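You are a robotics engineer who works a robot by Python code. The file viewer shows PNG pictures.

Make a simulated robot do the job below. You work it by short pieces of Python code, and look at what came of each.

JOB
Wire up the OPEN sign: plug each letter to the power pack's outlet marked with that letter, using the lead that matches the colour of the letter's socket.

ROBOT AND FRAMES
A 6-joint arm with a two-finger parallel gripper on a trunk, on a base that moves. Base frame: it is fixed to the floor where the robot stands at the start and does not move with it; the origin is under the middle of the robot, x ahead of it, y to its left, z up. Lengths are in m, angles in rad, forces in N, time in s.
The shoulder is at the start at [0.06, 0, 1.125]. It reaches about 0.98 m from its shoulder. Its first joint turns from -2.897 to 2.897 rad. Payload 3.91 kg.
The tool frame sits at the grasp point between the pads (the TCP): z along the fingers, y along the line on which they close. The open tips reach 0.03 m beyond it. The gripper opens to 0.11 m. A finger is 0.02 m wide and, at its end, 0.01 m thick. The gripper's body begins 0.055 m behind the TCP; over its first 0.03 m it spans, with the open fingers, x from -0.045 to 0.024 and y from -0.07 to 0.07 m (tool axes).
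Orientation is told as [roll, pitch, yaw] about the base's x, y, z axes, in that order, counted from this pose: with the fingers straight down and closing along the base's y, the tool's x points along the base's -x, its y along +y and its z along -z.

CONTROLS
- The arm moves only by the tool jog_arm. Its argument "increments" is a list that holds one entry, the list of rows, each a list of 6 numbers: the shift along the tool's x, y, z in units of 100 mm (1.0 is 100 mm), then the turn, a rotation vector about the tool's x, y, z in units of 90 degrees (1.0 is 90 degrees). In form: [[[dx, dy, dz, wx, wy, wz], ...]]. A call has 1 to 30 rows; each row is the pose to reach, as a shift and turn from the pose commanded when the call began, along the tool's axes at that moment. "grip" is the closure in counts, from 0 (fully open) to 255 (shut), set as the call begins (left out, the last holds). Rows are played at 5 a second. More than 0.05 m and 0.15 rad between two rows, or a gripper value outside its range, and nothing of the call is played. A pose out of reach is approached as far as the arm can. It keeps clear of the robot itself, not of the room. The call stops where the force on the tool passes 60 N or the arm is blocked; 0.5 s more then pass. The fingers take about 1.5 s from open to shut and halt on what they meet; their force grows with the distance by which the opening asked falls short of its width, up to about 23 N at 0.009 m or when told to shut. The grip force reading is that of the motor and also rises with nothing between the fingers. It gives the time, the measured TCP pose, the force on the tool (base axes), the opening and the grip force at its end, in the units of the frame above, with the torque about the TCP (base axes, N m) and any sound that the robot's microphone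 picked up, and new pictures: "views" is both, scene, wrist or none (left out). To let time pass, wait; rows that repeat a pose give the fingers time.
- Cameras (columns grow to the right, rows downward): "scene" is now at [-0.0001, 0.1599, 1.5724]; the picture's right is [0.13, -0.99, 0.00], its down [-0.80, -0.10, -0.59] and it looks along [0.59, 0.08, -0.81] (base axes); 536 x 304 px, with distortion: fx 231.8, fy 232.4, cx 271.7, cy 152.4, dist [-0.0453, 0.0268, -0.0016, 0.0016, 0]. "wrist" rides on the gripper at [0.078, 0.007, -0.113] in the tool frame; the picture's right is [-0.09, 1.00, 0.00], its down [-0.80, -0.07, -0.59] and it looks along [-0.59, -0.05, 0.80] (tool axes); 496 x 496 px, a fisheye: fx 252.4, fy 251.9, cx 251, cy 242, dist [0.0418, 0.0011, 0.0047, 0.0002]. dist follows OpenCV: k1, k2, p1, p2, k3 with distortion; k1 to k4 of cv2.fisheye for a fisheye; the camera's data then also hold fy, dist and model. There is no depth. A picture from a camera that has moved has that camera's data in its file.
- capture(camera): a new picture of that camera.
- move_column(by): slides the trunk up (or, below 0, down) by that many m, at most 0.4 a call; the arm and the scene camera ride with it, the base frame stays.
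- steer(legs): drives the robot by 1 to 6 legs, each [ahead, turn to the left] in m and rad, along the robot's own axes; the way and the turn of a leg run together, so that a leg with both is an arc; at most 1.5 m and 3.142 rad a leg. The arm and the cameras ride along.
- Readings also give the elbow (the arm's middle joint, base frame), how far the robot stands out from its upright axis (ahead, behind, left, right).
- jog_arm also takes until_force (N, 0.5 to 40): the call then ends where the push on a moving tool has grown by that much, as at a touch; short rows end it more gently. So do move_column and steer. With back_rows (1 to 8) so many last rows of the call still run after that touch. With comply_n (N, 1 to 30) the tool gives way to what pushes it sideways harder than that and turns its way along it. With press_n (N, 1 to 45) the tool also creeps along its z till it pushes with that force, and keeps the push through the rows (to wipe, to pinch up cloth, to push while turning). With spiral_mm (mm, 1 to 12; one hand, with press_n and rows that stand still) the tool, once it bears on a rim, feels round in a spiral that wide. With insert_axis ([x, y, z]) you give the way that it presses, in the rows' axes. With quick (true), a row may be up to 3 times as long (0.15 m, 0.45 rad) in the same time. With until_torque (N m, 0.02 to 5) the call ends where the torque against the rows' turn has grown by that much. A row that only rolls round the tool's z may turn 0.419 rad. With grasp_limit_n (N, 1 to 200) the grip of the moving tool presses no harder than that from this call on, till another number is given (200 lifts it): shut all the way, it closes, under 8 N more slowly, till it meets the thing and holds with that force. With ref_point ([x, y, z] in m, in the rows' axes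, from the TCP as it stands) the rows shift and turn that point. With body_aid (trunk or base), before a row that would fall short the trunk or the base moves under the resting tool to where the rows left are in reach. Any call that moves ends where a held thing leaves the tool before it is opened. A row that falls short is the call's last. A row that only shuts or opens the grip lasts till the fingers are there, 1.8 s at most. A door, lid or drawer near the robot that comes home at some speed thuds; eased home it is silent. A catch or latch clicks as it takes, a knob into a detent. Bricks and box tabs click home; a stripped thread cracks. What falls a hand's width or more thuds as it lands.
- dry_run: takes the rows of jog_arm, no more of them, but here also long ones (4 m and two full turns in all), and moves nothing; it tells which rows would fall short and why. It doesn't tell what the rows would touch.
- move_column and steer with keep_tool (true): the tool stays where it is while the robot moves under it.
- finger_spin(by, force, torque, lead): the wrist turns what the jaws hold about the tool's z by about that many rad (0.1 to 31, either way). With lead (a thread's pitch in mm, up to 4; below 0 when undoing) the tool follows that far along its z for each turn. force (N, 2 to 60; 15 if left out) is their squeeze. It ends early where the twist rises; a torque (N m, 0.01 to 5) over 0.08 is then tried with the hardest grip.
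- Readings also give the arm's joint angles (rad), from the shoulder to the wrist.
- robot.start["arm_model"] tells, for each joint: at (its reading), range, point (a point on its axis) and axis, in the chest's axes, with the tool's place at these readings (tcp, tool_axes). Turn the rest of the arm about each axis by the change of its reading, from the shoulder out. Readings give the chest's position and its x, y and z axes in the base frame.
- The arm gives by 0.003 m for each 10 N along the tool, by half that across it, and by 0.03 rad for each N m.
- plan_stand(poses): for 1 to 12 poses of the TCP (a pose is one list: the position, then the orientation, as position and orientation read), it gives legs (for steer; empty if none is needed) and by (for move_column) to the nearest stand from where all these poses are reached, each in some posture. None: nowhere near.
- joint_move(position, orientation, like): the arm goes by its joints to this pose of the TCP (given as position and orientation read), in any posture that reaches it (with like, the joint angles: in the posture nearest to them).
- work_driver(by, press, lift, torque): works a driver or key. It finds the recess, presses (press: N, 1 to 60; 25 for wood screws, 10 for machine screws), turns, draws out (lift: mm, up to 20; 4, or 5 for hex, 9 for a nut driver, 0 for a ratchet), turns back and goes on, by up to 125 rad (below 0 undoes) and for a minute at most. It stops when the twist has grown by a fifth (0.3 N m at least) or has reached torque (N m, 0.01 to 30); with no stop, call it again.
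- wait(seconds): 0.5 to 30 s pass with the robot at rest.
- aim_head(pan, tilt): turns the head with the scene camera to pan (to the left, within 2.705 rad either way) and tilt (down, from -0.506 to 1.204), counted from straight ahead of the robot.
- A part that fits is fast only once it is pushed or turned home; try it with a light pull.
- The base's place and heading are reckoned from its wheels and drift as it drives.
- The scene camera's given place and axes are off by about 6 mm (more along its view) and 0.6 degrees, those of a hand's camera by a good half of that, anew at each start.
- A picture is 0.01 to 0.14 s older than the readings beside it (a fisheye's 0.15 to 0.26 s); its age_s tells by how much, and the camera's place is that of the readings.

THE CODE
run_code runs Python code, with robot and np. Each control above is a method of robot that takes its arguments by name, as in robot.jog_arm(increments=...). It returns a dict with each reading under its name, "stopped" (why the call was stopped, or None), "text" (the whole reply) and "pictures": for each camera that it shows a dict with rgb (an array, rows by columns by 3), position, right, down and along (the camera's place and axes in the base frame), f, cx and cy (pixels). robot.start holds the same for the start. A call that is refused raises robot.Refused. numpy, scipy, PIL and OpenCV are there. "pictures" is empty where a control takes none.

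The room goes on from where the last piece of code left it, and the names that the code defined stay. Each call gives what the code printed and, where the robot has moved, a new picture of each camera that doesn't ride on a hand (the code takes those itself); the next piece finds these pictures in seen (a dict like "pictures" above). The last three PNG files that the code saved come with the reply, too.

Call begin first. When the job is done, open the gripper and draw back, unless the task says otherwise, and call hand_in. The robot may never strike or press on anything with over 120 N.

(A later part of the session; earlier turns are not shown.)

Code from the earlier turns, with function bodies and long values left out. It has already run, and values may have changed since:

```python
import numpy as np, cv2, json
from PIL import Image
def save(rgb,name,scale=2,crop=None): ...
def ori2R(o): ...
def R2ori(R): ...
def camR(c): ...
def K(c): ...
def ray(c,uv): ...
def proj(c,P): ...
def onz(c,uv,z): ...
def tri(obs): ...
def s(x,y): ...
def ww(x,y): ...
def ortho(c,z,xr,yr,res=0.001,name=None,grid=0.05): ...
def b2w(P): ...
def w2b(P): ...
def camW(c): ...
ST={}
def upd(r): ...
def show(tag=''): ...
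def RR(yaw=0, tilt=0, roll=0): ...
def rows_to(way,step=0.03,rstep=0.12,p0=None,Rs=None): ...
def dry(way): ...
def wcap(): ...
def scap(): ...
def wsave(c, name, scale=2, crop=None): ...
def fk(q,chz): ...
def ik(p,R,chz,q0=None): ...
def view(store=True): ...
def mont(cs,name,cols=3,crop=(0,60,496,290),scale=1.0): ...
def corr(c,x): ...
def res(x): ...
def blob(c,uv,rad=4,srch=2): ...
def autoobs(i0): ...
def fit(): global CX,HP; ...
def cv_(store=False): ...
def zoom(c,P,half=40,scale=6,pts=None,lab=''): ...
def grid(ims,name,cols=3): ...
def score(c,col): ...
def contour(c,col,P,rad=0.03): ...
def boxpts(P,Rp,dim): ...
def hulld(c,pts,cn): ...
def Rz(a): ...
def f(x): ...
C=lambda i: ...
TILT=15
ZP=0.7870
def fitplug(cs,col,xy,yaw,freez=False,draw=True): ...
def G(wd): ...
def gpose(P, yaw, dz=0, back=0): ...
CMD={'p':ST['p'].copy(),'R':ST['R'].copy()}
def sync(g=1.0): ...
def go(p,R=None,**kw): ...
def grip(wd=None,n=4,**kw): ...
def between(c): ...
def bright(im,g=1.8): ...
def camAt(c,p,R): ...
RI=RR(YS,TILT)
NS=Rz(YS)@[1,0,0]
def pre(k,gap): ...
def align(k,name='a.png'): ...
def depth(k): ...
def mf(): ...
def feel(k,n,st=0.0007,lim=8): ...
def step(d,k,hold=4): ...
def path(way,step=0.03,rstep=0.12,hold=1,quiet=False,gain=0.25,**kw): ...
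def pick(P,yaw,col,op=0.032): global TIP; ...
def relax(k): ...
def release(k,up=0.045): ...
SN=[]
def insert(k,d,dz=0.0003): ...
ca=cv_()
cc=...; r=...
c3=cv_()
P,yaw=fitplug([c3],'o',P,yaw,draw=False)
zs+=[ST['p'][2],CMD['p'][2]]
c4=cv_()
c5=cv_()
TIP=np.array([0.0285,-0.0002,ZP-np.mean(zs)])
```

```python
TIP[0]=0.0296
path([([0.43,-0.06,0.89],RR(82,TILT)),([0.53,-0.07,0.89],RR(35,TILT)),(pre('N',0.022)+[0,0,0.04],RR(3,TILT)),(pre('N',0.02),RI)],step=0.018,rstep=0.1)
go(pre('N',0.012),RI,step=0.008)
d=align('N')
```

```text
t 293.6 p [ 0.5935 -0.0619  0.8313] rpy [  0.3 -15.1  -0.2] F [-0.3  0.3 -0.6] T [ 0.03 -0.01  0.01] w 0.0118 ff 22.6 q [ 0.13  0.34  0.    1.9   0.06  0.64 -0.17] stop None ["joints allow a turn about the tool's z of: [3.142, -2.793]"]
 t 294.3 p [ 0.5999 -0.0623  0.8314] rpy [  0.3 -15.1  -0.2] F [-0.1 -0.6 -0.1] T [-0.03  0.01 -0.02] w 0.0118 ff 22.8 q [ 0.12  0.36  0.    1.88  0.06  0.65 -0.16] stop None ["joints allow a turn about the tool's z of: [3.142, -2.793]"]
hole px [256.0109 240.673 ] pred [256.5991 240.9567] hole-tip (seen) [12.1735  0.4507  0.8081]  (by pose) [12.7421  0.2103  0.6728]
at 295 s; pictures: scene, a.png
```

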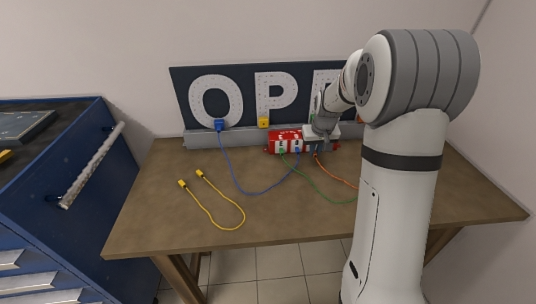

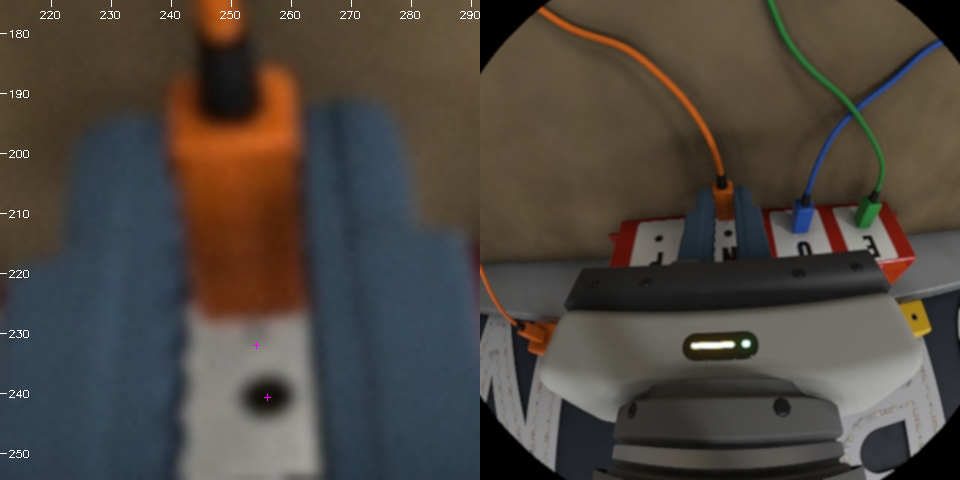

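```python
ok=insert('N',d,0.0001); print(ok)
if ok:
    step(NS*0.001,'N')
    relax('N'); release('N',0.08)
    go([0.53,-0.08,0.97],RR(0,5)); c=cv_(); wsave(c,'b.png',2.5,(0,0,496,300))
    go([0.52,0.28,0.97],RR(20,8)); c=cv_()
    ortho(c,0.785,(0.30,0.68),(0.0,0.52),0.0006,'a.png',0.05);
```

```text
depth -5.1 cmd -5.0 F [ 0.35  0.21 -0.34]  []
depth -2.8 cmd -3.8 F [0.06 0.08 0.12]  []
depth -3.1 cmd -2.6 F [-0.39  0.2   0.58]  []
depth -1.1 cmd -1.4 F [-1.2   0.11  0.4 ]  []
depth -1.5 cmd -0.2 F [-2.4   0.18  0.49]  []
depth -0.4 cmd 1.0 F [-3.66  0.11  0.49]  []
depth 0.1 cmd 2.2 F [-5.07  0.74  0.28]  []
depth 2.6 cmd 3.4 F [-7.06  0.5   0.17]  []
depth 2.9 cmd 4.6 F [-7.9   0.66  0.24]  []
depth 2.6 cmd 5.8 F [-9.89  1.17  0.17]  []
depth 3.8 cmd 7.0 F [-11.68   0.82   0.73]  []
depth 5.0 cmd 8.2 F [-9.31  0.86  0.53]  []
depth 7.7 cmd 9.4 F [-8.95  0.95  0.37]  ['heard: snap']
depth 8.2 cmd 10.6 F [-10.05   0.83   0.27]  []
depth 8.3 cmd 11.8 F [-14.7   -1.78   0.88]  []
True
depth 6.9 cmd 12.8 F [-16.94  -1.42   1.1 ]  []
depth 6.6 cmd 6.5 F [-0.63  0.31 -0.05]  []
 t 312.4 p [ 0.6196 -0.0627  0.832 ] rpy [  0.  -15.1  -0.3] F [-0.8  0.8  0. ] T [-0.    0.04  0.01] w 0.0259 ff 0.1 q [ 0.12  0.4   0.    1.81  0.04  0.67 -0.14] stop None ['mean force: [-0.08, -0.11, 0.03]', "joints allow a turn about the tool's z of: [3.142, -2.793]"]
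 t 314.6 p [ 0.6138 -0.0616  0.9136] rpy [ -0.1 -15.1  -0.3] F [ 0.4 -0.5  0.1] T [-0.01  0.    0.01] w 0.0259 ff 0.1 q [ 0.12  0.29  0.    1.73  0.04  0.86 -0.14] stop None ["joints allow a turn about the tool's z of: [3.142, -2.793]"]
 t 316.0 p [ 0.5309 -0.0788  0.9695] rpy [ 0.1 -5.1 -0.3] F [ 0.1 -0.  -0.1] T [ 0.04 -0.   -0.03] w 0.0259 ff 0.0 q [ 0.17  0.14  0.    1.75  0.02  1.16 -0.17] stop None ["joints allow a turn about the tool's z of: [3.142, -2.793]"]
 t 319.5 p [0.5191 0.2788 0.971 ] rpy [-0.1 -8.1 19.9] F [ 0.4 -0.3  0.5] T [ 0.   -0.01  0.  ] w 0.0259 ff 0.1 q [-0.56  0.27  0.    1.59 -0.03  1.14  0.23] stop None ["joints allow a turn about the tool's z of: [2.793, -3.142]"]
at 320 s; pictures: scene, b.png, a.png
```

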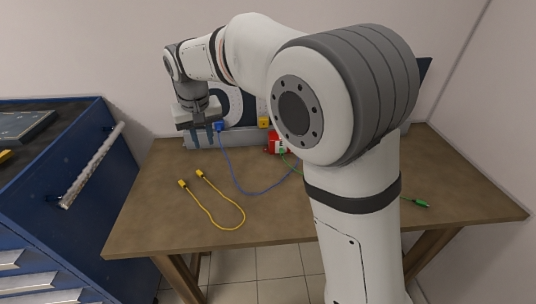

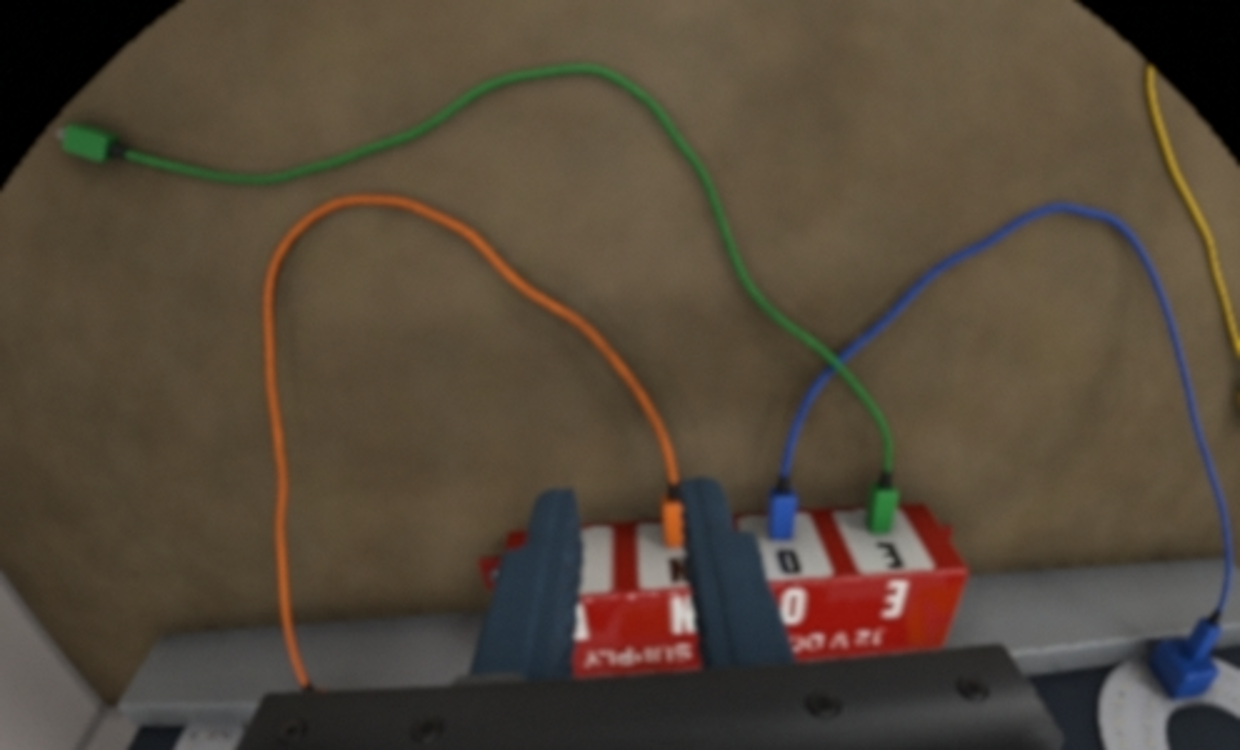

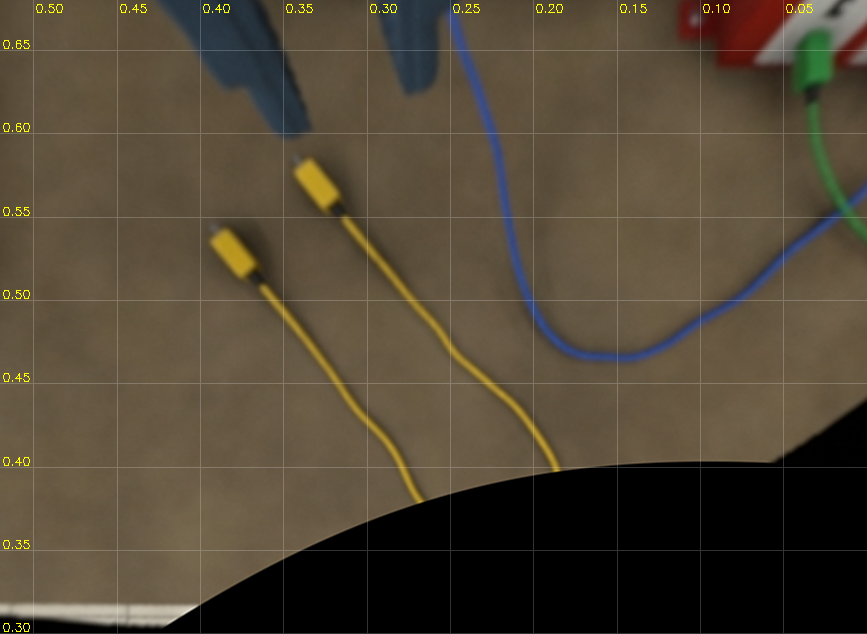

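```python
def front_row(c,col):
    sc=cv2.GaussianBlur(score(c,col),(0,0),0.5)[:,[247,248,249,258,259]].mean(1)
    for y in range(215,240):
        if sc[y]>0>=sc[y+1]: return y+sc[y]/(sc[y]-sc[y+1])
def pick(P,yaw,col,op=0.032,back=0.002):
    global TIP
    r=go(*gpose(P,yaw,0.014,back),grip=G(op),step=0.012,until_force=5,quiet=True)
    if r['stopped']: return False
    c2=cv_(); P2,yaw2=fitplug([c2],col,P,yaw,draw=False)
    if np.linalg.norm(P2-P)>0.005 or abs(yaw2-yaw)>8:
        print('mismatch'); Image.fromarray(bright(zoom(c2,np.array([252,200]),45,5))).save('a.png'); return False
    P=(P+P2)/2; yaw=(yaw+yaw2)/2
    q,R=gpose(P,yaw,0,back); r=go(q,R,step=0.004,until_force=4)
    if r['stopped']: return False
    zs=[ST['p'][2]]
    c3=cv_(); zs.append(ST['p'][2])
    grip(None,4); zs.append(ST['p'][2])
    c4=cv_(); zs.append(CMD['p'][2])
    r=go(CMD['p']+[0,0,0.03],step=0.01)
    c5=cv_()
    TIP=np.array([0.0292,-0.0002,ZP-np.mean(zs)]); print('TIP',TIP,'front rows',[front_row(x,col) for x in(c3,c4,c5)])
    grid([bright(zoom(x,np.array([252,200]),45,5),1.4) for x in(c3,c4,c5)],'a.png',3)
    return True
py1=np.array([0.568,0.33,ZP])
go(*gpose(py1,38,0.065,-0.005),grip=G(0.04),step=0.02)
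c1=cv_(); P,yaw=fitplug([c1],'y',py1,38); wsave(c1,'b.png',2,(0,0,496,300))
```

```text
t 321.7 p [0.5646 0.3287 0.878 ] rpy [  0.1 -14.6  37.9] F [-0.2  0.3 -0.1] T [-0.01  0.02 -0.02] w 0.0399 ff 0.1 q [-0.57  0.44  0.    1.61  0.03  0.84 -0.11] stop None ["joints allow a turn about the tool's z of: [3.142, -2.793]"]
plug y [0.5683 0.3307 0.787 ] yaw 41.3 grow -0.0007 rms 1.27
at 322 s; pictures: scene, a.png, b.png
```

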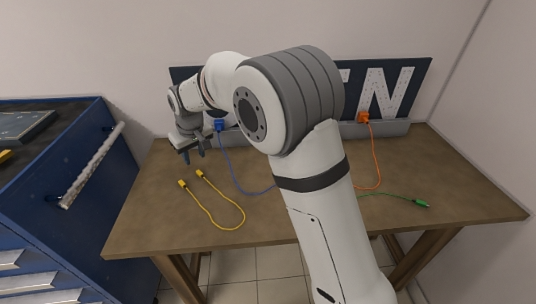

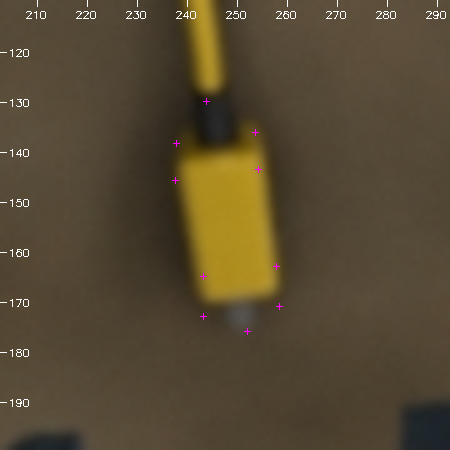

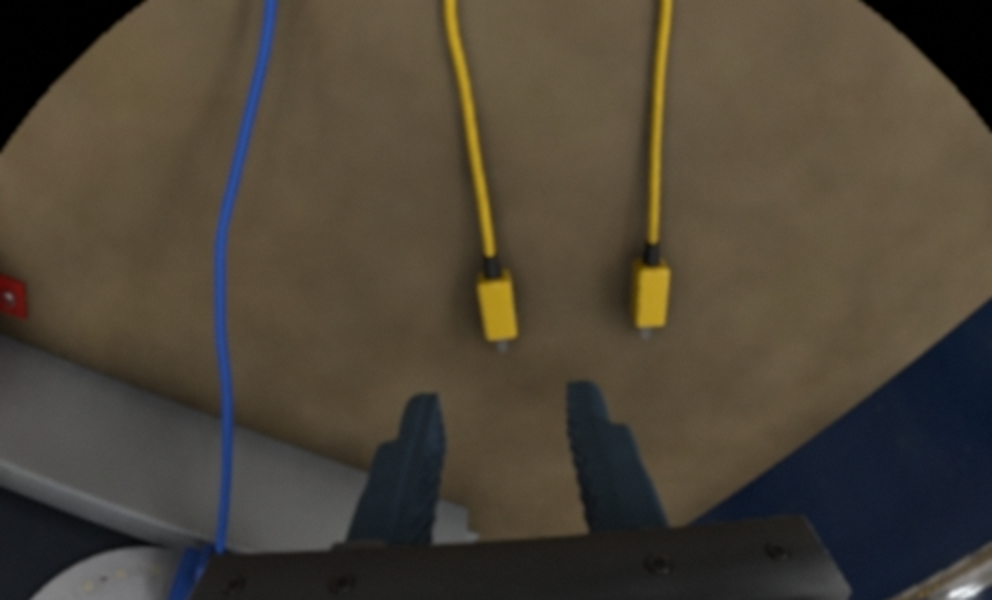

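```python
ok=pick(P,yaw-1,'y',back=0.003)
```

```text
plug y [0.5677 0.3311 0.787 ] yaw 44.2 grow -0.0022 rms 1.82
 t 326.5 p [0.5591 0.3225 0.8133] rpy [  0.1 -15.2  42.3] F [-0.5 -0.2 -0.7] T [-0.02 -0.01 -0.08] w 0.0319 ff 0.1 q [-0.56  0.49  0.    1.72  0.08  0.67 -0.23] stop None ["joints allow a turn about the tool's z of: [3.142, -2.793]"]
 t 328.6 p [0.5593 0.3226 0.8128] rpy [  0.1 -15.2  42.3] F [0.1 0.8 0.1] T [-0.01 -0.03 -0.04] w 0.0119 ff 22.7 q [-0.56  0.49  0.    1.72  0.08  0.67 -0.23] stop None ['mean force: [-0.11, -0.17, 0.06]', "joints allow a turn about the tool's z of: [3.142, -2.793]"]
 t 330.3 p [0.5582 0.3231 0.8413] rpy [  0.1 -15.2  42.3] F [-0.5 -0.7 -0.1] T [-0.03 -0.02  0.  ] w 0.0119 ff 22.5 q [-0.56  0.46  0.    1.69  0.07  0.74 -0.22] stop None ["joints allow a turn about the tool's z of: [3.142, -2.793]"]
TIP [ 0.0292 -0.0002 -0.0261] front rows [np.float64(229.7995061324646), np.float64(230.21919005788632), np.float64(229.87019464032784)]
at 331 s; pictures: scene, a.png
```

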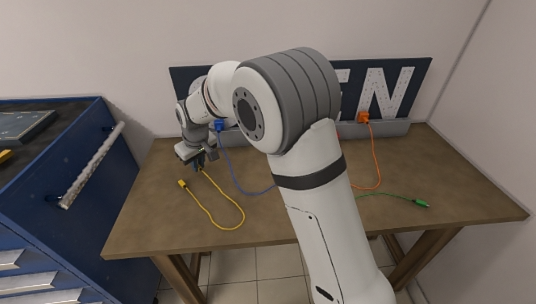

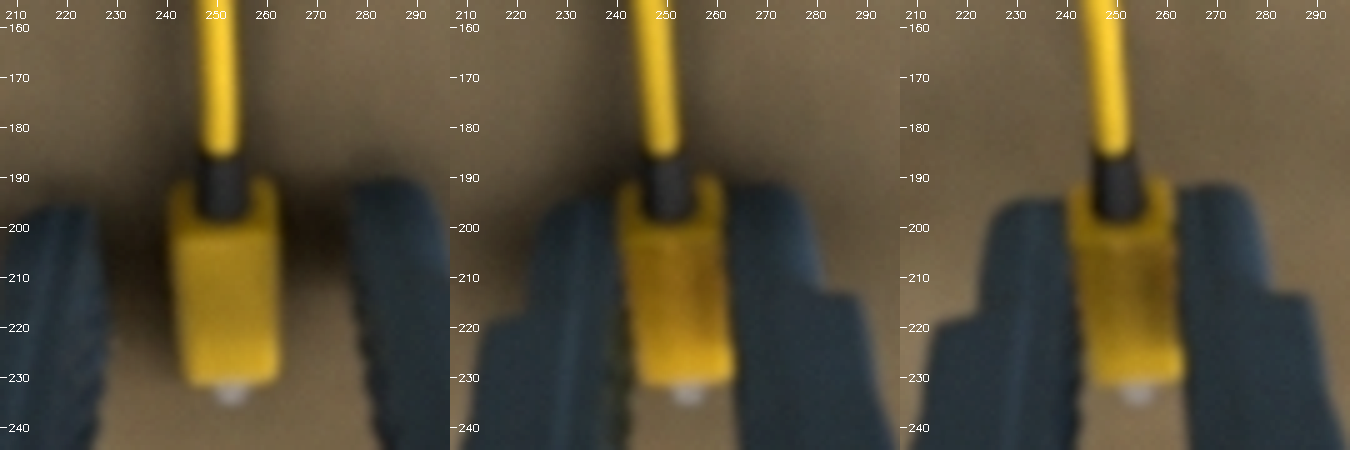

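```python
TIP[0]=0.0322
path([([0.545,0.315,0.93],RR(35,TILT)),([0.54,0.2,0.94],RR(5,TILT)),([0.53,0.05,0.93],RR(-28,TILT))],step=0.015,rstep=0.1)
s1=scap()
path([([0.555,-0.08,0.90],RR(-22,TILT)),(pre('P',0.025)+[0,0,0.04],RR(-5,TILT))],step=0.012,rstep=0.1)
s2=scap(); c=cv_()
Image.fromarray(np.vstack([np.array(Image.fromarray(x['rgb']).crop((140,90,440,260)).resize((900,510),Image.BICUBIC)) for x in(s1,s2)])).save('a.png'); wsave(c,'b.png',2,(0,0,496,300))
```

```text
t 336.4 p [0.5316 0.0517 0.9302] rpy [ -0.1 -14.8 -27.7] F [-0.  -0.9  0.1] T [-0.   -0.01  0.02] w 0.0119 ff 23.0 q [-0.18  0.11  0.    1.92 -0.2   0.92  0.77] stop None ["joints allow a turn about the tool's z of: [2.094, -3.665]"]
 t 340.3 p [ 0.5842 -0.1177  0.8725] rpy [ -0.2 -15.   -5. ] F [-0.4 -0.5  0.2] T [-0.01  0.03 -0.01] w 0.0119 ff 22.6 q [ 0.23  0.29  0.    1.85  0.05  0.74 -0.17] stop None ["joints allow a turn about the tool's z of: [3.142, -2.793]"]
at 341 s; pictures: scene, a.png, b.png
```

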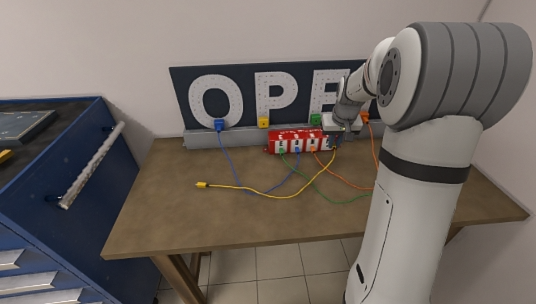

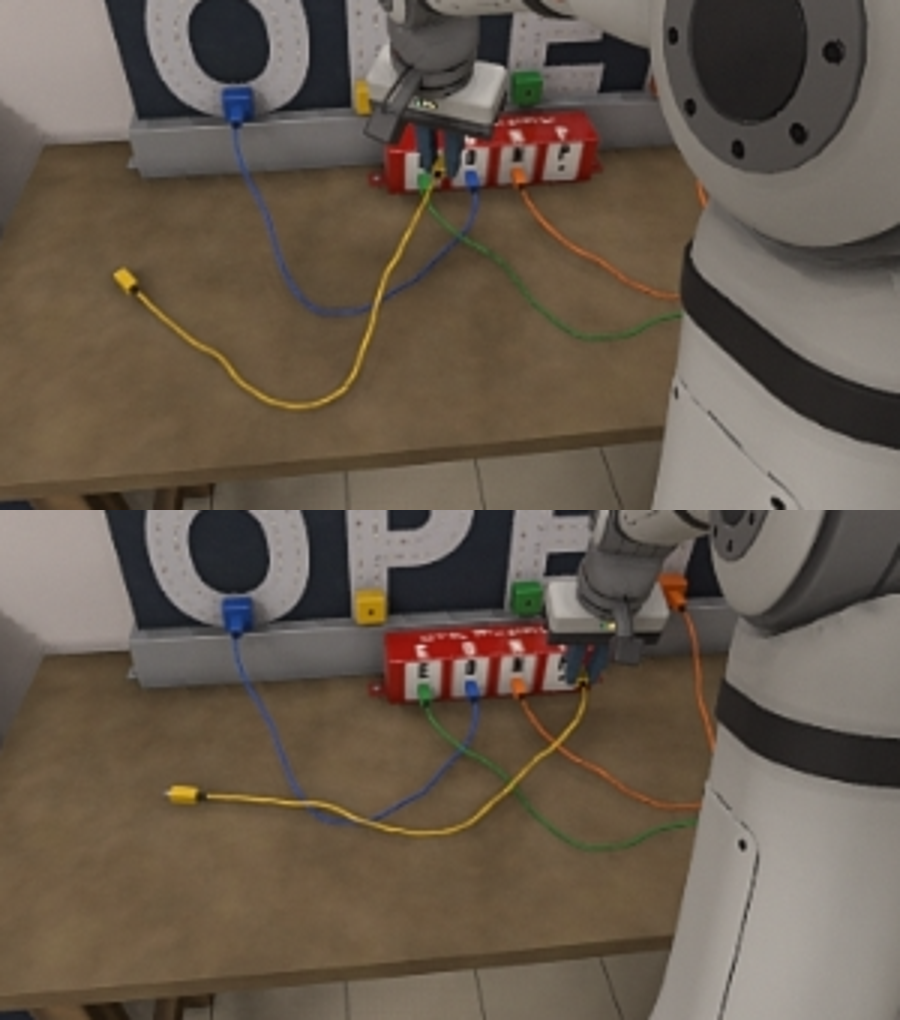

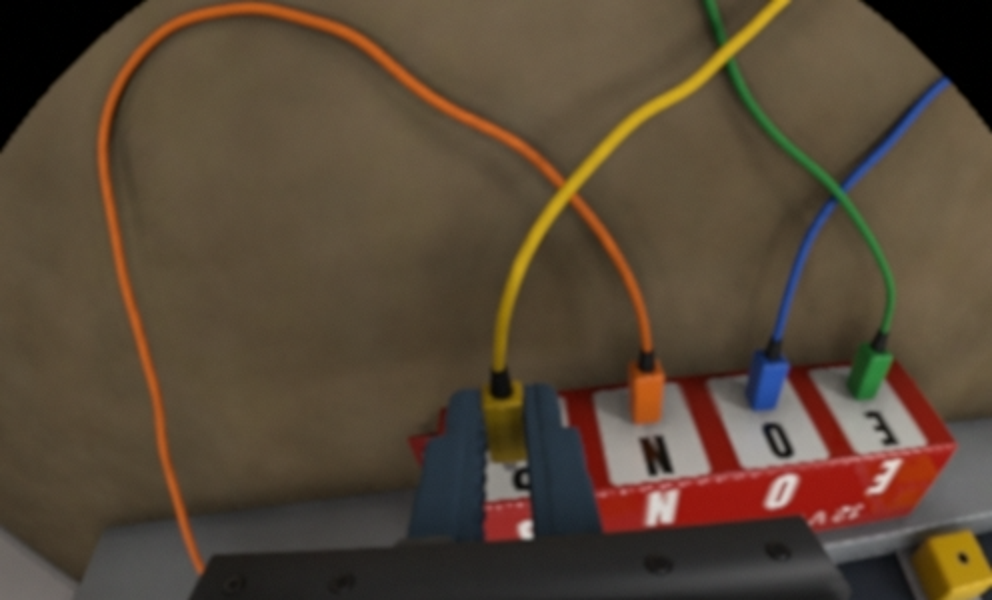

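```python
go(pre('P',0.02),RI,step=0.012)
go(pre('P',0.012),RI,step=0.008)
d=align('P')
```

```text
t 342.1 p [ 0.589  -0.1185  0.833 ] rpy [ -0.3 -15.   -0.2] F [-0.4 -0.  -0.1] T [-0.03 -0.03 -0.03] w 0.0119 ff 22.5 q [ 0.24  0.35  0.    1.88  0.09  0.66 -0.3 ] stop None ["joints allow a turn about the tool's z of: [3.316, -2.618]"]
 t 342.9 p [ 0.5978 -0.1182  0.8317] rpy [ -0.2 -15.   -0.3] F [-0.2 -0.6 -0.3] T [-0.02  0.03 -0.01] w 0.0119 ff 22.6 q [ 0.23  0.37  0.    1.85  0.09  0.67 -0.29] stop None ["joints allow a turn about the tool's z of: [3.316, -2.618]"]
hole px [256.739  240.8757] pred [256.2412 240.2413] hole-tip (seen) [11.9857  0.8046 -1.2687]  (by pose) [12.1264  0.0184 -0.2077]
at 343 s; pictures: scene, a.png
```

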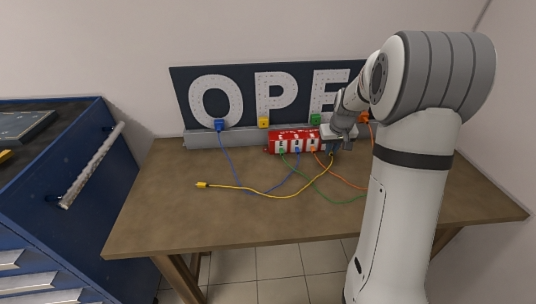

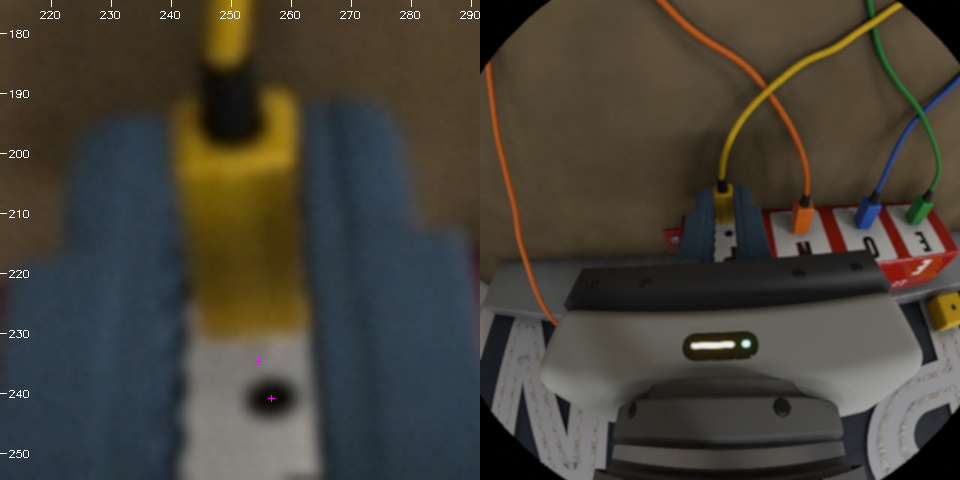

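```python
ok=insert('P',d,0.0005); print(ok)
if ok:
    step(NS*0.001,'P')
    relax('P'); release('P',0.09)
    py2=onz(scap(),(201,184.5),ZP); print(py2)
    path([([0.52,0.05,0.95],RR(30,TILT)),([0.50,0.25,0.95],RR(70,TILT)),gpose(py2,80,0.075,-0.015)],grip=G(0.04))
    c1=cv_(); P,yaw=fitplug([c1],'y',py2,80); wsave(c1,'b.png',2,(0,0,496,300))
```

```text
depth -4.8 cmd -5.0 F [0.23 0.07 0.14]  []
depth -4.1 cmd -3.8 F [-0.27  0.05 -0.36]  []
depth -1.1 cmd -2.6 F [-0.4   0.22 -0.09]  []
depth -1.8 cmd -1.4 F [-0.75  1.48  0.3 ]  []
depth -1.4 cmd -0.2 F [-1.9   0.32  0.86]  []
depth 0.7 cmd 1.0 F [-4.33  0.82  0.75]  []
depth 1.2 cmd 2.2 F [-5.14  0.52  0.57]  []
depth 2.4 cmd 3.4 F [-6.74  1.03  0.75]  []
depth 2.9 cmd 4.6 F [-7.76  0.94  0.53]  []
depth 1.8 cmd 5.8 F [-9.99  1.24  1.14]  []
depth 2.0 cmd 7.0 F [-10.88   1.2    1.39]  []
depth 6.4 cmd 8.2 F [-9.49  1.27  0.7 ]  []
depth 5.5 cmd 9.4 F [-8.56 -1.42  0.95]  ['heard: snap']
depth 7.4 cmd 10.6 F [-10.8    1.21   1.04]  []
depth 7.5 cmd 11.8 F [-13.84  -1.31   0.84]  []
depth 7.5 cmd 13.0 F [-17.08  -0.57   0.74]  []
True
depth 7.6 cmd 14.0 F [-19.69  -0.28   0.57]  []
depth 7.1 cmd 6.7 F [-1.29  0.43 -0.15]  []
 t 362.0 p [ 0.617  -0.1169  0.8335] rpy [  0.1 -14.9  -0.4] F [-0.  -0.4  0.2] T [ 0.    0.   -0.01] w 0.0262 ff 0.0 q [ 0.22  0.41  0.    1.79  0.09  0.69 -0.28] stop None ['mean force: [-0.16, -0.15, -0.4]', "joints allow a turn about the tool's z of: [3.316, -2.618]"]
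 t 364.5 p [ 0.6086 -0.1182  0.9237] rpy [  0.1 -14.9  -0.4] F [ 0.1 -0.   0. ] T [ 0.01 -0.03  0.  ] w 0.0262 ff 0.1 q [ 0.23  0.3   0.    1.69  0.08  0.9  -0.26] stop None ["joints allow a turn about the tool's z of: [3.142, -2.618]"]
[0.5251 0.3113 0.787 ]
 t 368.6 p [0.5262 0.3172 0.8897] rpy [  0.2 -14.7  80.1] F [0.5 0.2 0.6] T [0.   0.02 0.01] w 0.0401 ff 0.0 q [-0.53  0.38  0.    1.66  0.24  0.94 -1.  ] stop None ["joints allow a turn about the tool's z of: [4.014, -1.92]"]
plug y [0.5157 0.3171 0.787 ] yaw 77.7 grow -0.0017 rms 0.87
at 369 s; pictures: scene, a.png, b.png
```

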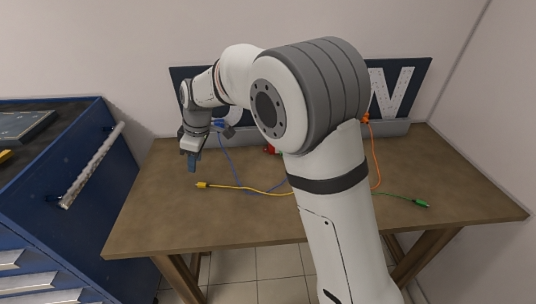

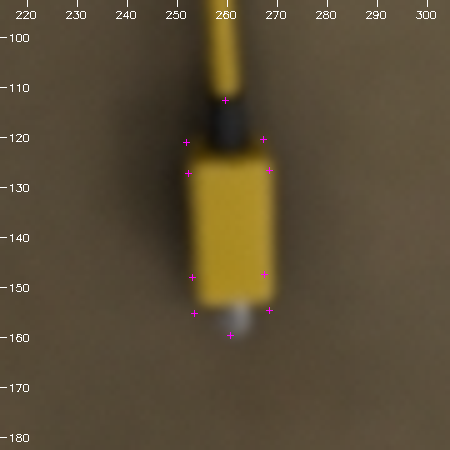

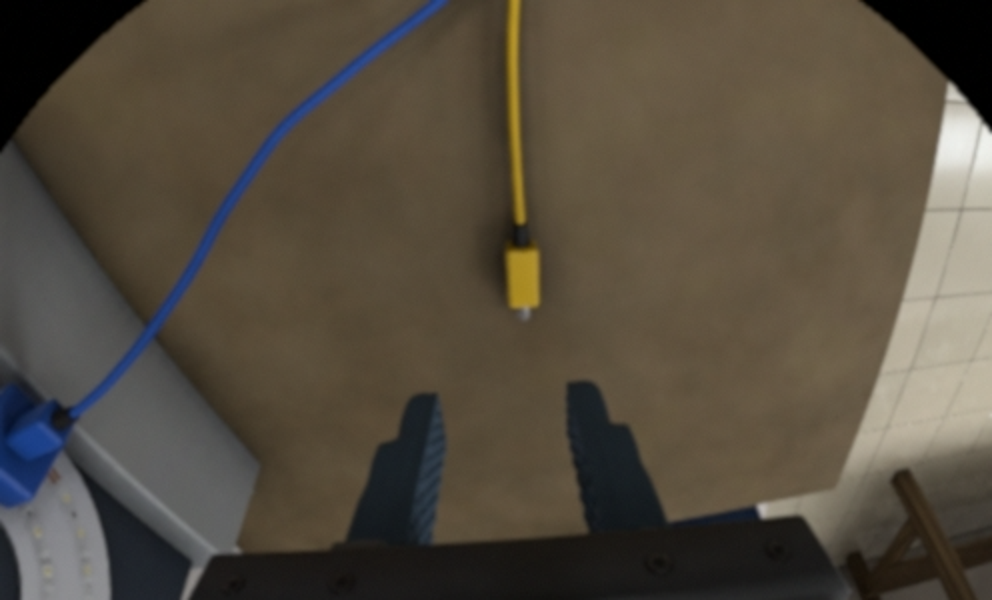

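```python
ok=pick(P,yaw,'y',back=0.0015)
```

```text
plug y [0.516  0.3204 0.787 ] yaw 79.3 grow -0.0020 rms 1.47
 t 373.8 p [0.5149 0.3097 0.8138] rpy [  0.1 -15.1  78.4] F [ 0.1 -0.9  0.5] T [-0.02  0.03  0.01] w 0.032 ff 0.0 q [-0.53  0.43  0.    1.82  0.29  0.74 -1.04] stop None ["joints allow a turn about the tool's z of: [4.014, -1.92]"]
 t 375.9 p [0.5151 0.3096 0.8137] rpy [  0.1 -15.1  78.4] F [-0.  -0.1  0. ] T [0.03 0.01 0.05] w 0.0121 ff 22.5 q [-0.53  0.43  0.    1.82  0.29  0.74 -1.04] stop None ['mean force: [0.04, -0.12, 0.09]', "joints allow a turn about the tool's z of: [4.014, -1.92]"]
 t 377.6 p [0.5146 0.3091 0.8436] rpy [  0.1 -15.1  78.4] F [ 0.9  0.9 -0.8] T [-0.01  0.04  0.05] w 0.0121 ff 23.1 q [-0.53  0.39  0.    1.79  0.27  0.8  -1.01] stop None ["joints allow a turn about the tool's z of: [4.014, -1.92]"]
TIP [ 0.0292 -0.0002 -0.0267] front rows [np.float64(225.61595013989765), np.float64(225.66010474491108), np.float64(225.48477943930408)]
at 378 s; pictures: scene, a.png
```

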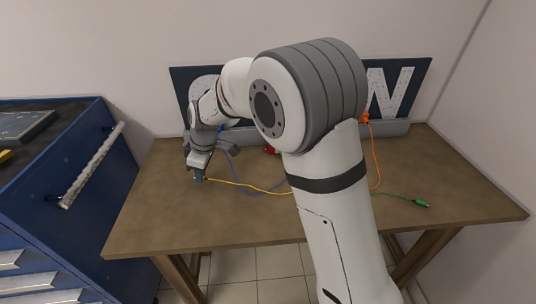

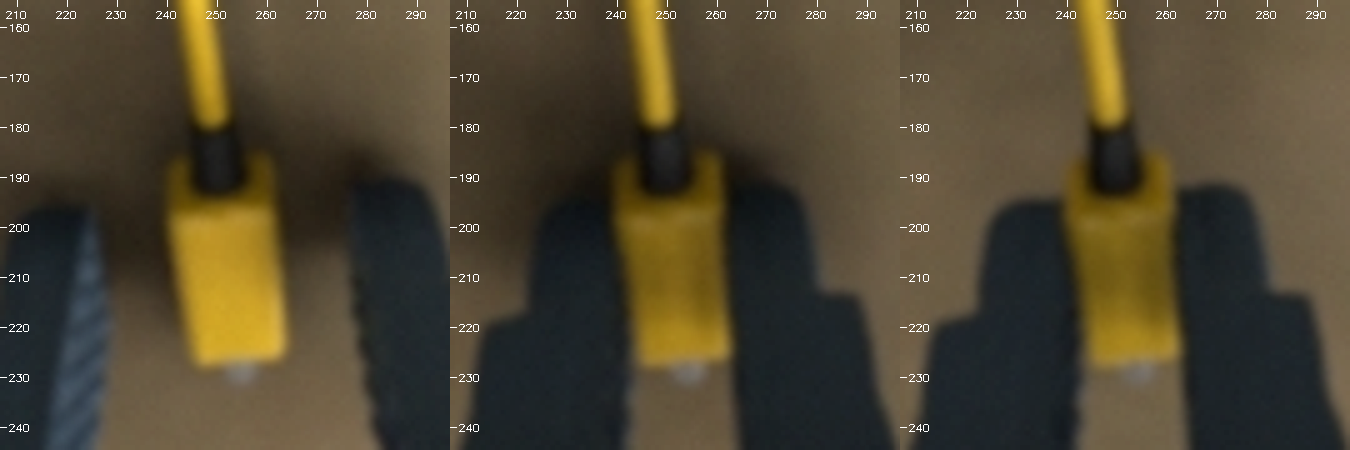

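```python
TIP[0]=0.0287
path([([0.515,0.295,0.93],RR(74,TILT)),([0.56,0.2,0.94],RR(42,TILT)),([0.605,0.12,0.92],RR(8,TILT)),(pre('y',0.035),RI)],step=0.015,rstep=0.1)
go(pre('y',0.012),RI,step=0.008)
d=align('y')
```

```text
t 383.8 p [0.6324 0.1063 0.905 ] rpy [  0.2 -15.1  -0.5] F [-0.2 -1.4 -0.1] T [ 0.01 -0.    0.01] w 0.0121 ff 23.1 q [-0.21  0.36  0.    1.65 -0.07  0.88  0.25] stop None ["joints allow a turn about the tool's z of: [2.618, -3.142]"]
 t 384.9 p [0.654  0.1064 0.9089] rpy [  0.  -15.   -0.1] F [ 0.3 -0.3  0.2] T [ 0.03 -0.01  0.01] w 0.0121 ff 22.9 q [-0.2   0.41  0.    1.56 -0.07  0.91  0.24] stop None ["joints allow a turn about the tool's z of: [2.793, -3.142]"]
hole px [255.4157 238.8768] pred [256.1521 240.2481] hole-tip (seen) [12.2206  0.0752 -0.0721]  (by pose) [12.8831 -0.4364 -2.1047]
at 385 s; pictures: scene, a.png
```

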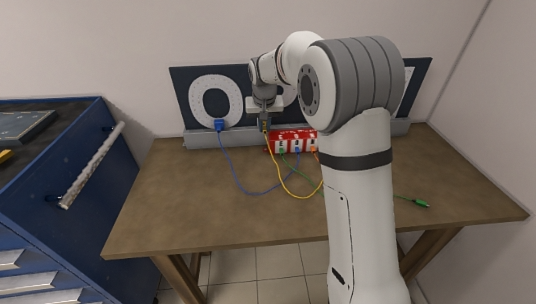

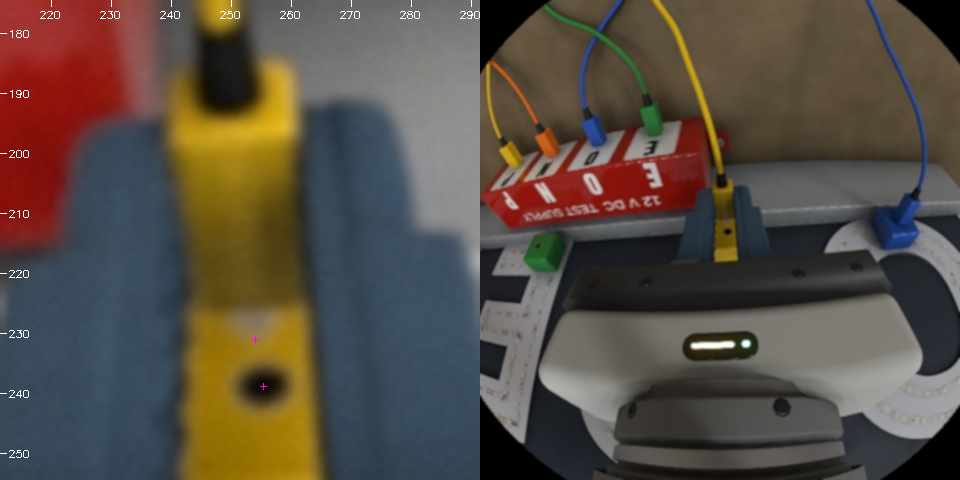

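```python
ok=insert('y',d,0.0001); print(ok)
if ok:
    step(NS*0.001,'y')
    relax('y'); release('y',0.06)
    pg2=np.array([0.377,-0.323,ZP])
    path([([0.55,0.08,0.97],RR(0,TILT)),([0.46,-0.15,0.96],RR(-45,10)),([0.40,-0.30,0.94],RR(-100,12)),gpose(pg2,-113,0.065,-0.015)],grip=G(0.04))
    c1=cv_(); P,yaw=fitplug([c1],'g',pg2,-113); wsave(c1,'b.png',2,(0,0,496,300))
```

```text
depth -5.3 cmd -5.0 F [-0.11 -0.51 -0.16]  []
depth -3.5 cmd -3.8 F [-0.12 -0.13 -0.25]  []
depth -3.1 cmd -2.6 F [ 0.25 -0.1  -0.27]  []
depth -2.1 cmd -1.4 F [-0.3  0.  -0.8]  []
depth -2.3 cmd -0.2 F [-1.72 -0.4  -0.03]  []
depth -1.0 cmd 1.0 F [-2.57  0.34  0.06]  []
depth 1.0 cmd 2.2 F [-4.16  0.4  -0.05]  []
depth 0.7 cmd 3.4 F [-5.47  0.37 -0.33]  []
depth 2.8 cmd 4.6 F [-7.33  1.09 -0.16]  []
depth 3.2 cmd 5.8 F [-8.45  0.48  0.25]  []
depth 4.2 cmd 7.0 F [-10.75   0.95  -0.13]  []
depth 6.1 cmd 8.2 F [-8.92  1.16 -0.22]  []
depth 5.4 cmd 9.4 F [-8.73  0.65  0.13]  ['heard: snap']
depth 7.8 cmd 10.6 F [-8.93  0.99  0.4 ]  []
depth 8.1 cmd 11.8 F [-13.27   1.15  -0.8 ]  []
depth 8.1 cmd 13.0 F [-16.78   1.4    0.11]  []
True
depth 8.2 cmd 14.0 F [-19.08   1.4   -1.73]  []
depth 7.7 cmd 6.9 F [-1.09  0.04  0.04]  []
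 t 403.7 p [0.6746 0.1058 0.9066] rpy [ -0.1 -15.   -0.2] F [-1.  -0.7  0.8] T [-0.    0.01  0.03] w 0.0262 ff 0.1 q [-0.19  0.46  0.    1.49 -0.06  0.93  0.22] stop None ['mean force: [-0.43, -0.11, 0.01]', "joints allow a turn about the tool's z of: [2.793, -3.142]"]
 t 405.5 p [0.666  0.106  0.9671] rpy [ -0.1 -15.   -0.2] F [0.1 0.3 0. ] T [-0.   -0.01 -0.03] w 0.0262 ff 0.1 q [-0.2   0.41  0.    1.41 -0.06  1.07  0.22] stop None ["joints allow a turn about the tool's z of: [2.793, -3.142]"]
 t 411.1 p [ 0.3733 -0.3295  0.8761] rpy [   0.   -15.1 -113.3] F [0.4 0.3 0.6] T [-0.01  0.   -0.04] w 0.0402 ff 0.0 q [ 0.69  0.18  0.    1.99 -0.32  0.92  1.47] stop None ["joints allow a turn about the tool's z of: [1.396, -4.363]"]
plug g [ 0.3744 -0.3273  0.787 ] yaw -126.3 grow -0.0004 rms 0.74
at 412 s; pictures: scene, a.png, b.png
```

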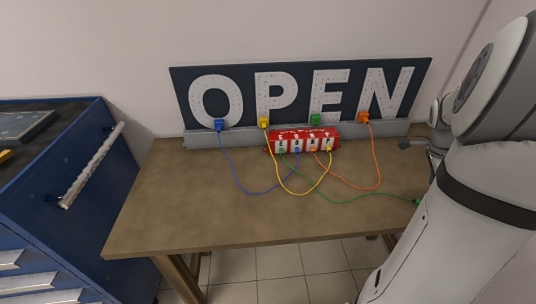

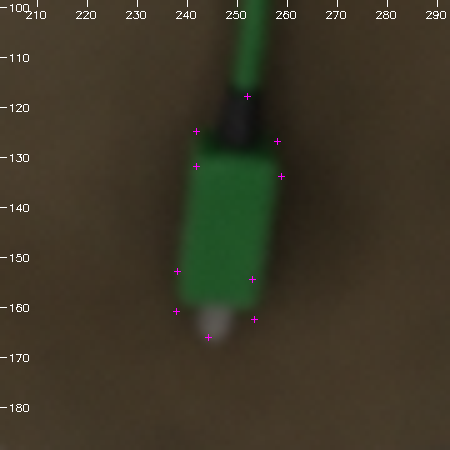

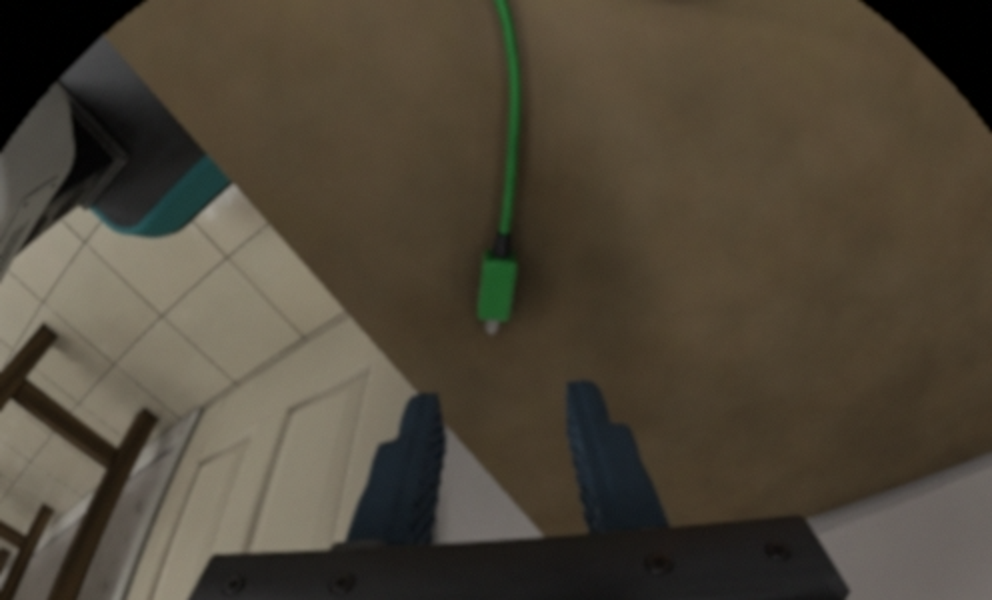

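```python
ok=pick(P,yaw,'g',back=0.0035)
```

```text
plug g [ 0.3742 -0.3283  0.787 ] yaw -121.5 grow -0.0016 rms 1.49
 t 415.9 p [ 0.381  -0.3183  0.8126] rpy [   0.   -15.1 -123.8] F [0.4 0.8 0.7] T [ 0.02  0.01 -0.03] w 0.032 ff 0.1 q [ 0.66  0.29  0.    2.05 -0.36  0.82  1.75] stop None ["joints allow a turn about the tool's z of: [1.222, -4.712]"]
 t 418.0 p [ 0.3811 -0.3184  0.8124] rpy [   0.   -15.1 -123.9] F [ 0.3  0.2 -0.5] T [-0.01  0.   -0.02] w 0.0119 ff 22.6 q [ 0.66  0.29  0.    2.05 -0.36  0.82  1.75] stop None ['mean force: [-0.01, -0.13, 0.11]', "joints allow a turn about the tool's z of: [1.222, -4.712]"]
 t 419.7 p [ 0.3817 -0.3177  0.8448] rpy [   0.   -15.1 -123.9] F [0.3 0.1 0.2] T [-0.02 -0.01 -0.05] w 0.0119 ff 23.1 q [ 0.66  0.24  0.    2.01 -0.34  0.9   1.72] stop None ["joints allow a turn about the tool's z of: [1.222, -4.712]"]
TIP [ 0.0292 -0.0002 -0.0256] front rows [np.float64(227.44838330669302), np.float64(227.6148803917098), np.float64(227.24657598585006)]
at 420 s; pictures: scene, a.png
```

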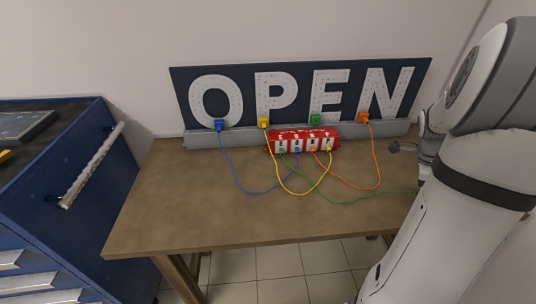

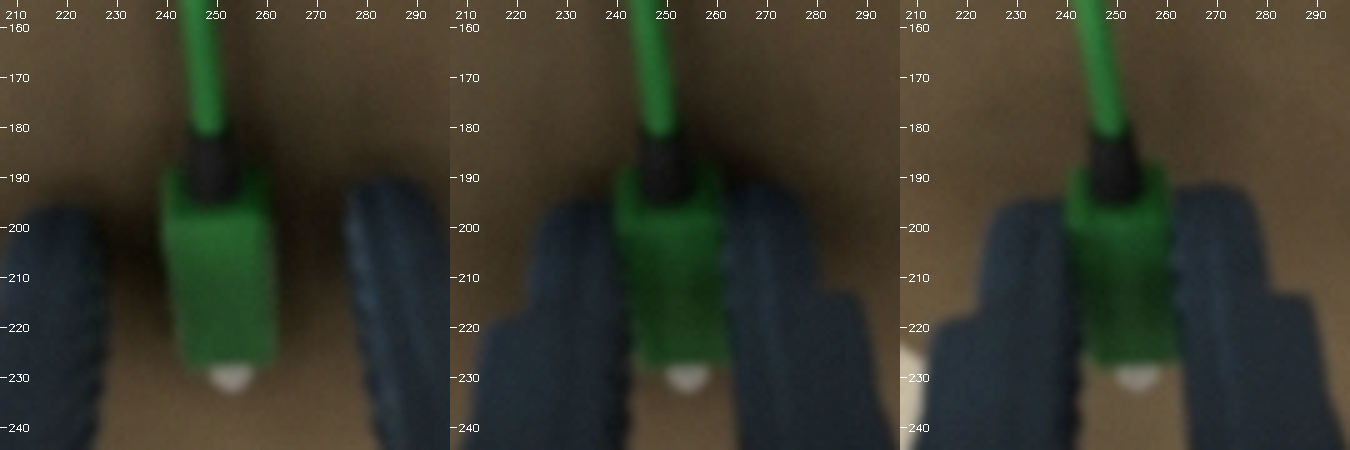

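```python
TIP[0]=0.0292; TIP[2]=-0.0260
path([([0.395,-0.305,0.915],RR(-112,TILT)),([0.49,-0.26,0.93],RR(-68,TILT)),([0.58,-0.16,0.93],RR(-28,TILT)),(pre('g',0.04)+[0,0,0.008],RI)],step=0.015,rstep=0.1)
go(pre('g',0.012),RI,step=0.008)
d=align('g')
```

```text
t 426.5 p [ 0.6258 -0.0822  0.916 ] rpy [  0.2 -15.1  -0.3] F [ 0.9 -0.8 -0.4] T [ 0.02 -0.03  0.01] w 0.0119 ff 23.3 q [ 0.15  0.33  0.    1.67  0.05  0.88 -0.18] stop None ["joints allow a turn about the tool's z of: [3.142, -2.793]"]
 t 427.8 p [ 0.6529 -0.0825  0.9058] rpy [  0.2 -15.1  -0.3] F [ 0.5 -0.4 -0.5] T [-0.01 -0.03 -0.04] w 0.0119 ff 22.7 q [ 0.15  0.4   0.    1.59  0.05  0.89 -0.17] stop None ["joints allow a turn about the tool's z of: [3.142, -2.793]"]
hole px [256.3303 239.7893] pred [254.8809 240.0432] hole-tip (seen) [12.2284  0.699  -0.164 ]  (by pose) [12.9614  0.6198  0.1261]
at 428 s; pictures: scene, a.png
```

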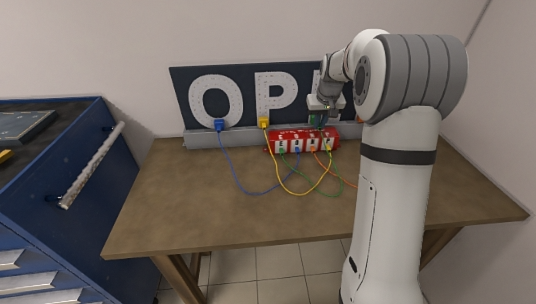

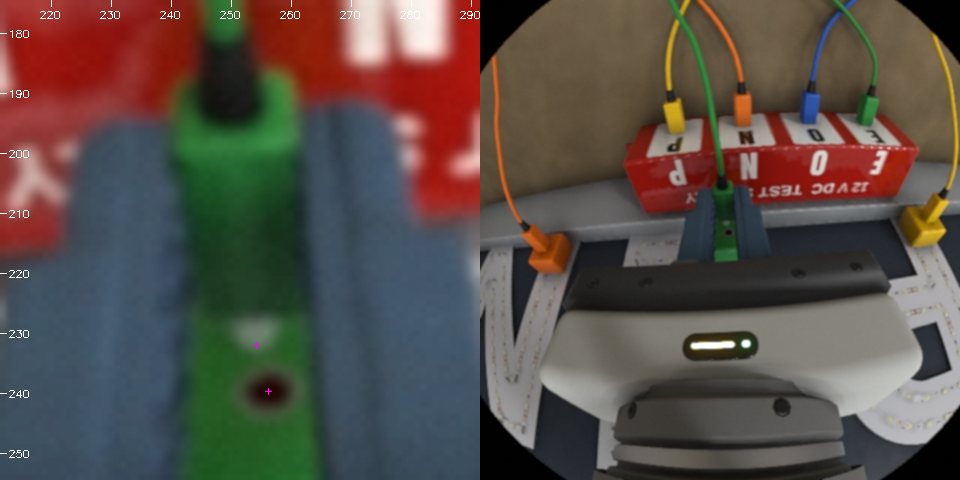

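```python
ok=insert('g',d,0.0002); print(ok)
if ok:
    step(NS*0.001,'g')
    relax('g'); release('g',0.06)
    go([0.56,-0.02,0.99],RR(0,22),grip=0)
    c=cv_(); wsave(c,'b.png',2.5,(0,0,496,300))
print(SN)
```

```text
depth -5.7 cmd -5.0 F [ 0.3  -0.3  -0.17]  []
depth -4.3 cmd -3.8 F [-0.02  0.06 -0.23]  []
depth -2.7 cmd -2.6 F [-0.55  0.58  0.68]  []
depth -1.8 cmd -1.4 F [-1.38  0.05  0.29]  []
depth -0.6 cmd -0.2 F [-2.66  0.46  0.41]  []
depth -0.2 cmd 1.0 F [-3.86  0.91  1.08]  []
depth 0.2 cmd 2.2 F [-4.67  0.31  1.07]  []
depth 0.8 cmd 3.4 F [-5.94  0.6   1.53]  []
depth 1.6 cmd 4.6 F [-8.48  0.87 -0.44]  []
depth 2.1 cmd 5.8 F [-10.17   1.12   0.6 ]  []
depth 3.1 cmd 7.0 F [-11.96   1.21   0.59]  []
depth 4.3 cmd 8.2 F [-8.6   0.03  0.13]  []
depth 6.1 cmd 9.4 F [-8.88 -0.43  0.35]  ['heard: snap']
depth 6.6 cmd 10.6 F [-11.13  -0.92   0.78]  []
depth 7.8 cmd 11.8 F [-13.41  -0.6    0.5 ]  []
depth 7.8 cmd 13.0 F [-16.    -0.6    0.58]  []
True
depth 8.0 cmd 14.0 F [-19.06  -0.61   0.75]  []
depth 7.6 cmd 6.9 F [-2.97  0.05  0.02]  []
depth 7.5 cmd 5.8 F [-0.49 -0.22  0.82]  []
 t 447.4 p [ 0.6726 -0.082   0.9056] rpy [  0.1 -15.1  -0.3] F [-0.4 -0.5 -0.2] T [-0.01 -0.    0.01] w 0.0259 ff 0.1 q [ 0.14  0.45  0.    1.51  0.05  0.92 -0.16] stop None ['mean force: [-0.02, 0.07, 0.21]', "joints allow a turn about the tool's z of: [3.142, -2.793]"]
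 t 449.2 p [ 0.6656 -0.0814  0.9683] rpy [  0.1 -15.1  -0.3] F [ 0.   0.2 -0.7] T [-0.02  0.03 -0.01] w 0.0259 ff 0.0 q [ 0.14  0.39  0.    1.44  0.04  1.06 -0.15] stop None ["joints allow a turn about the tool's z of: [3.142, -2.793]"]
 t 450.8 p [ 0.5596 -0.0199  0.989 ] rpy [ -0.1 -22.1   0.1] F [ 0.1 -0.3 -0.7] T [0.01 0.   0.03] w 0.11 ff 0.0 q [ 0.04  0.06  0.    1.84  0.02  0.86 -0.05] stop None ["joints allow a turn about the tool's z of: [2.967, -2.967]"]
[('o', True), ('E', True), ('N', True), ('P', True), ('y', True), ('g', True)]
at 451 s; pictures: scene, b.png
```

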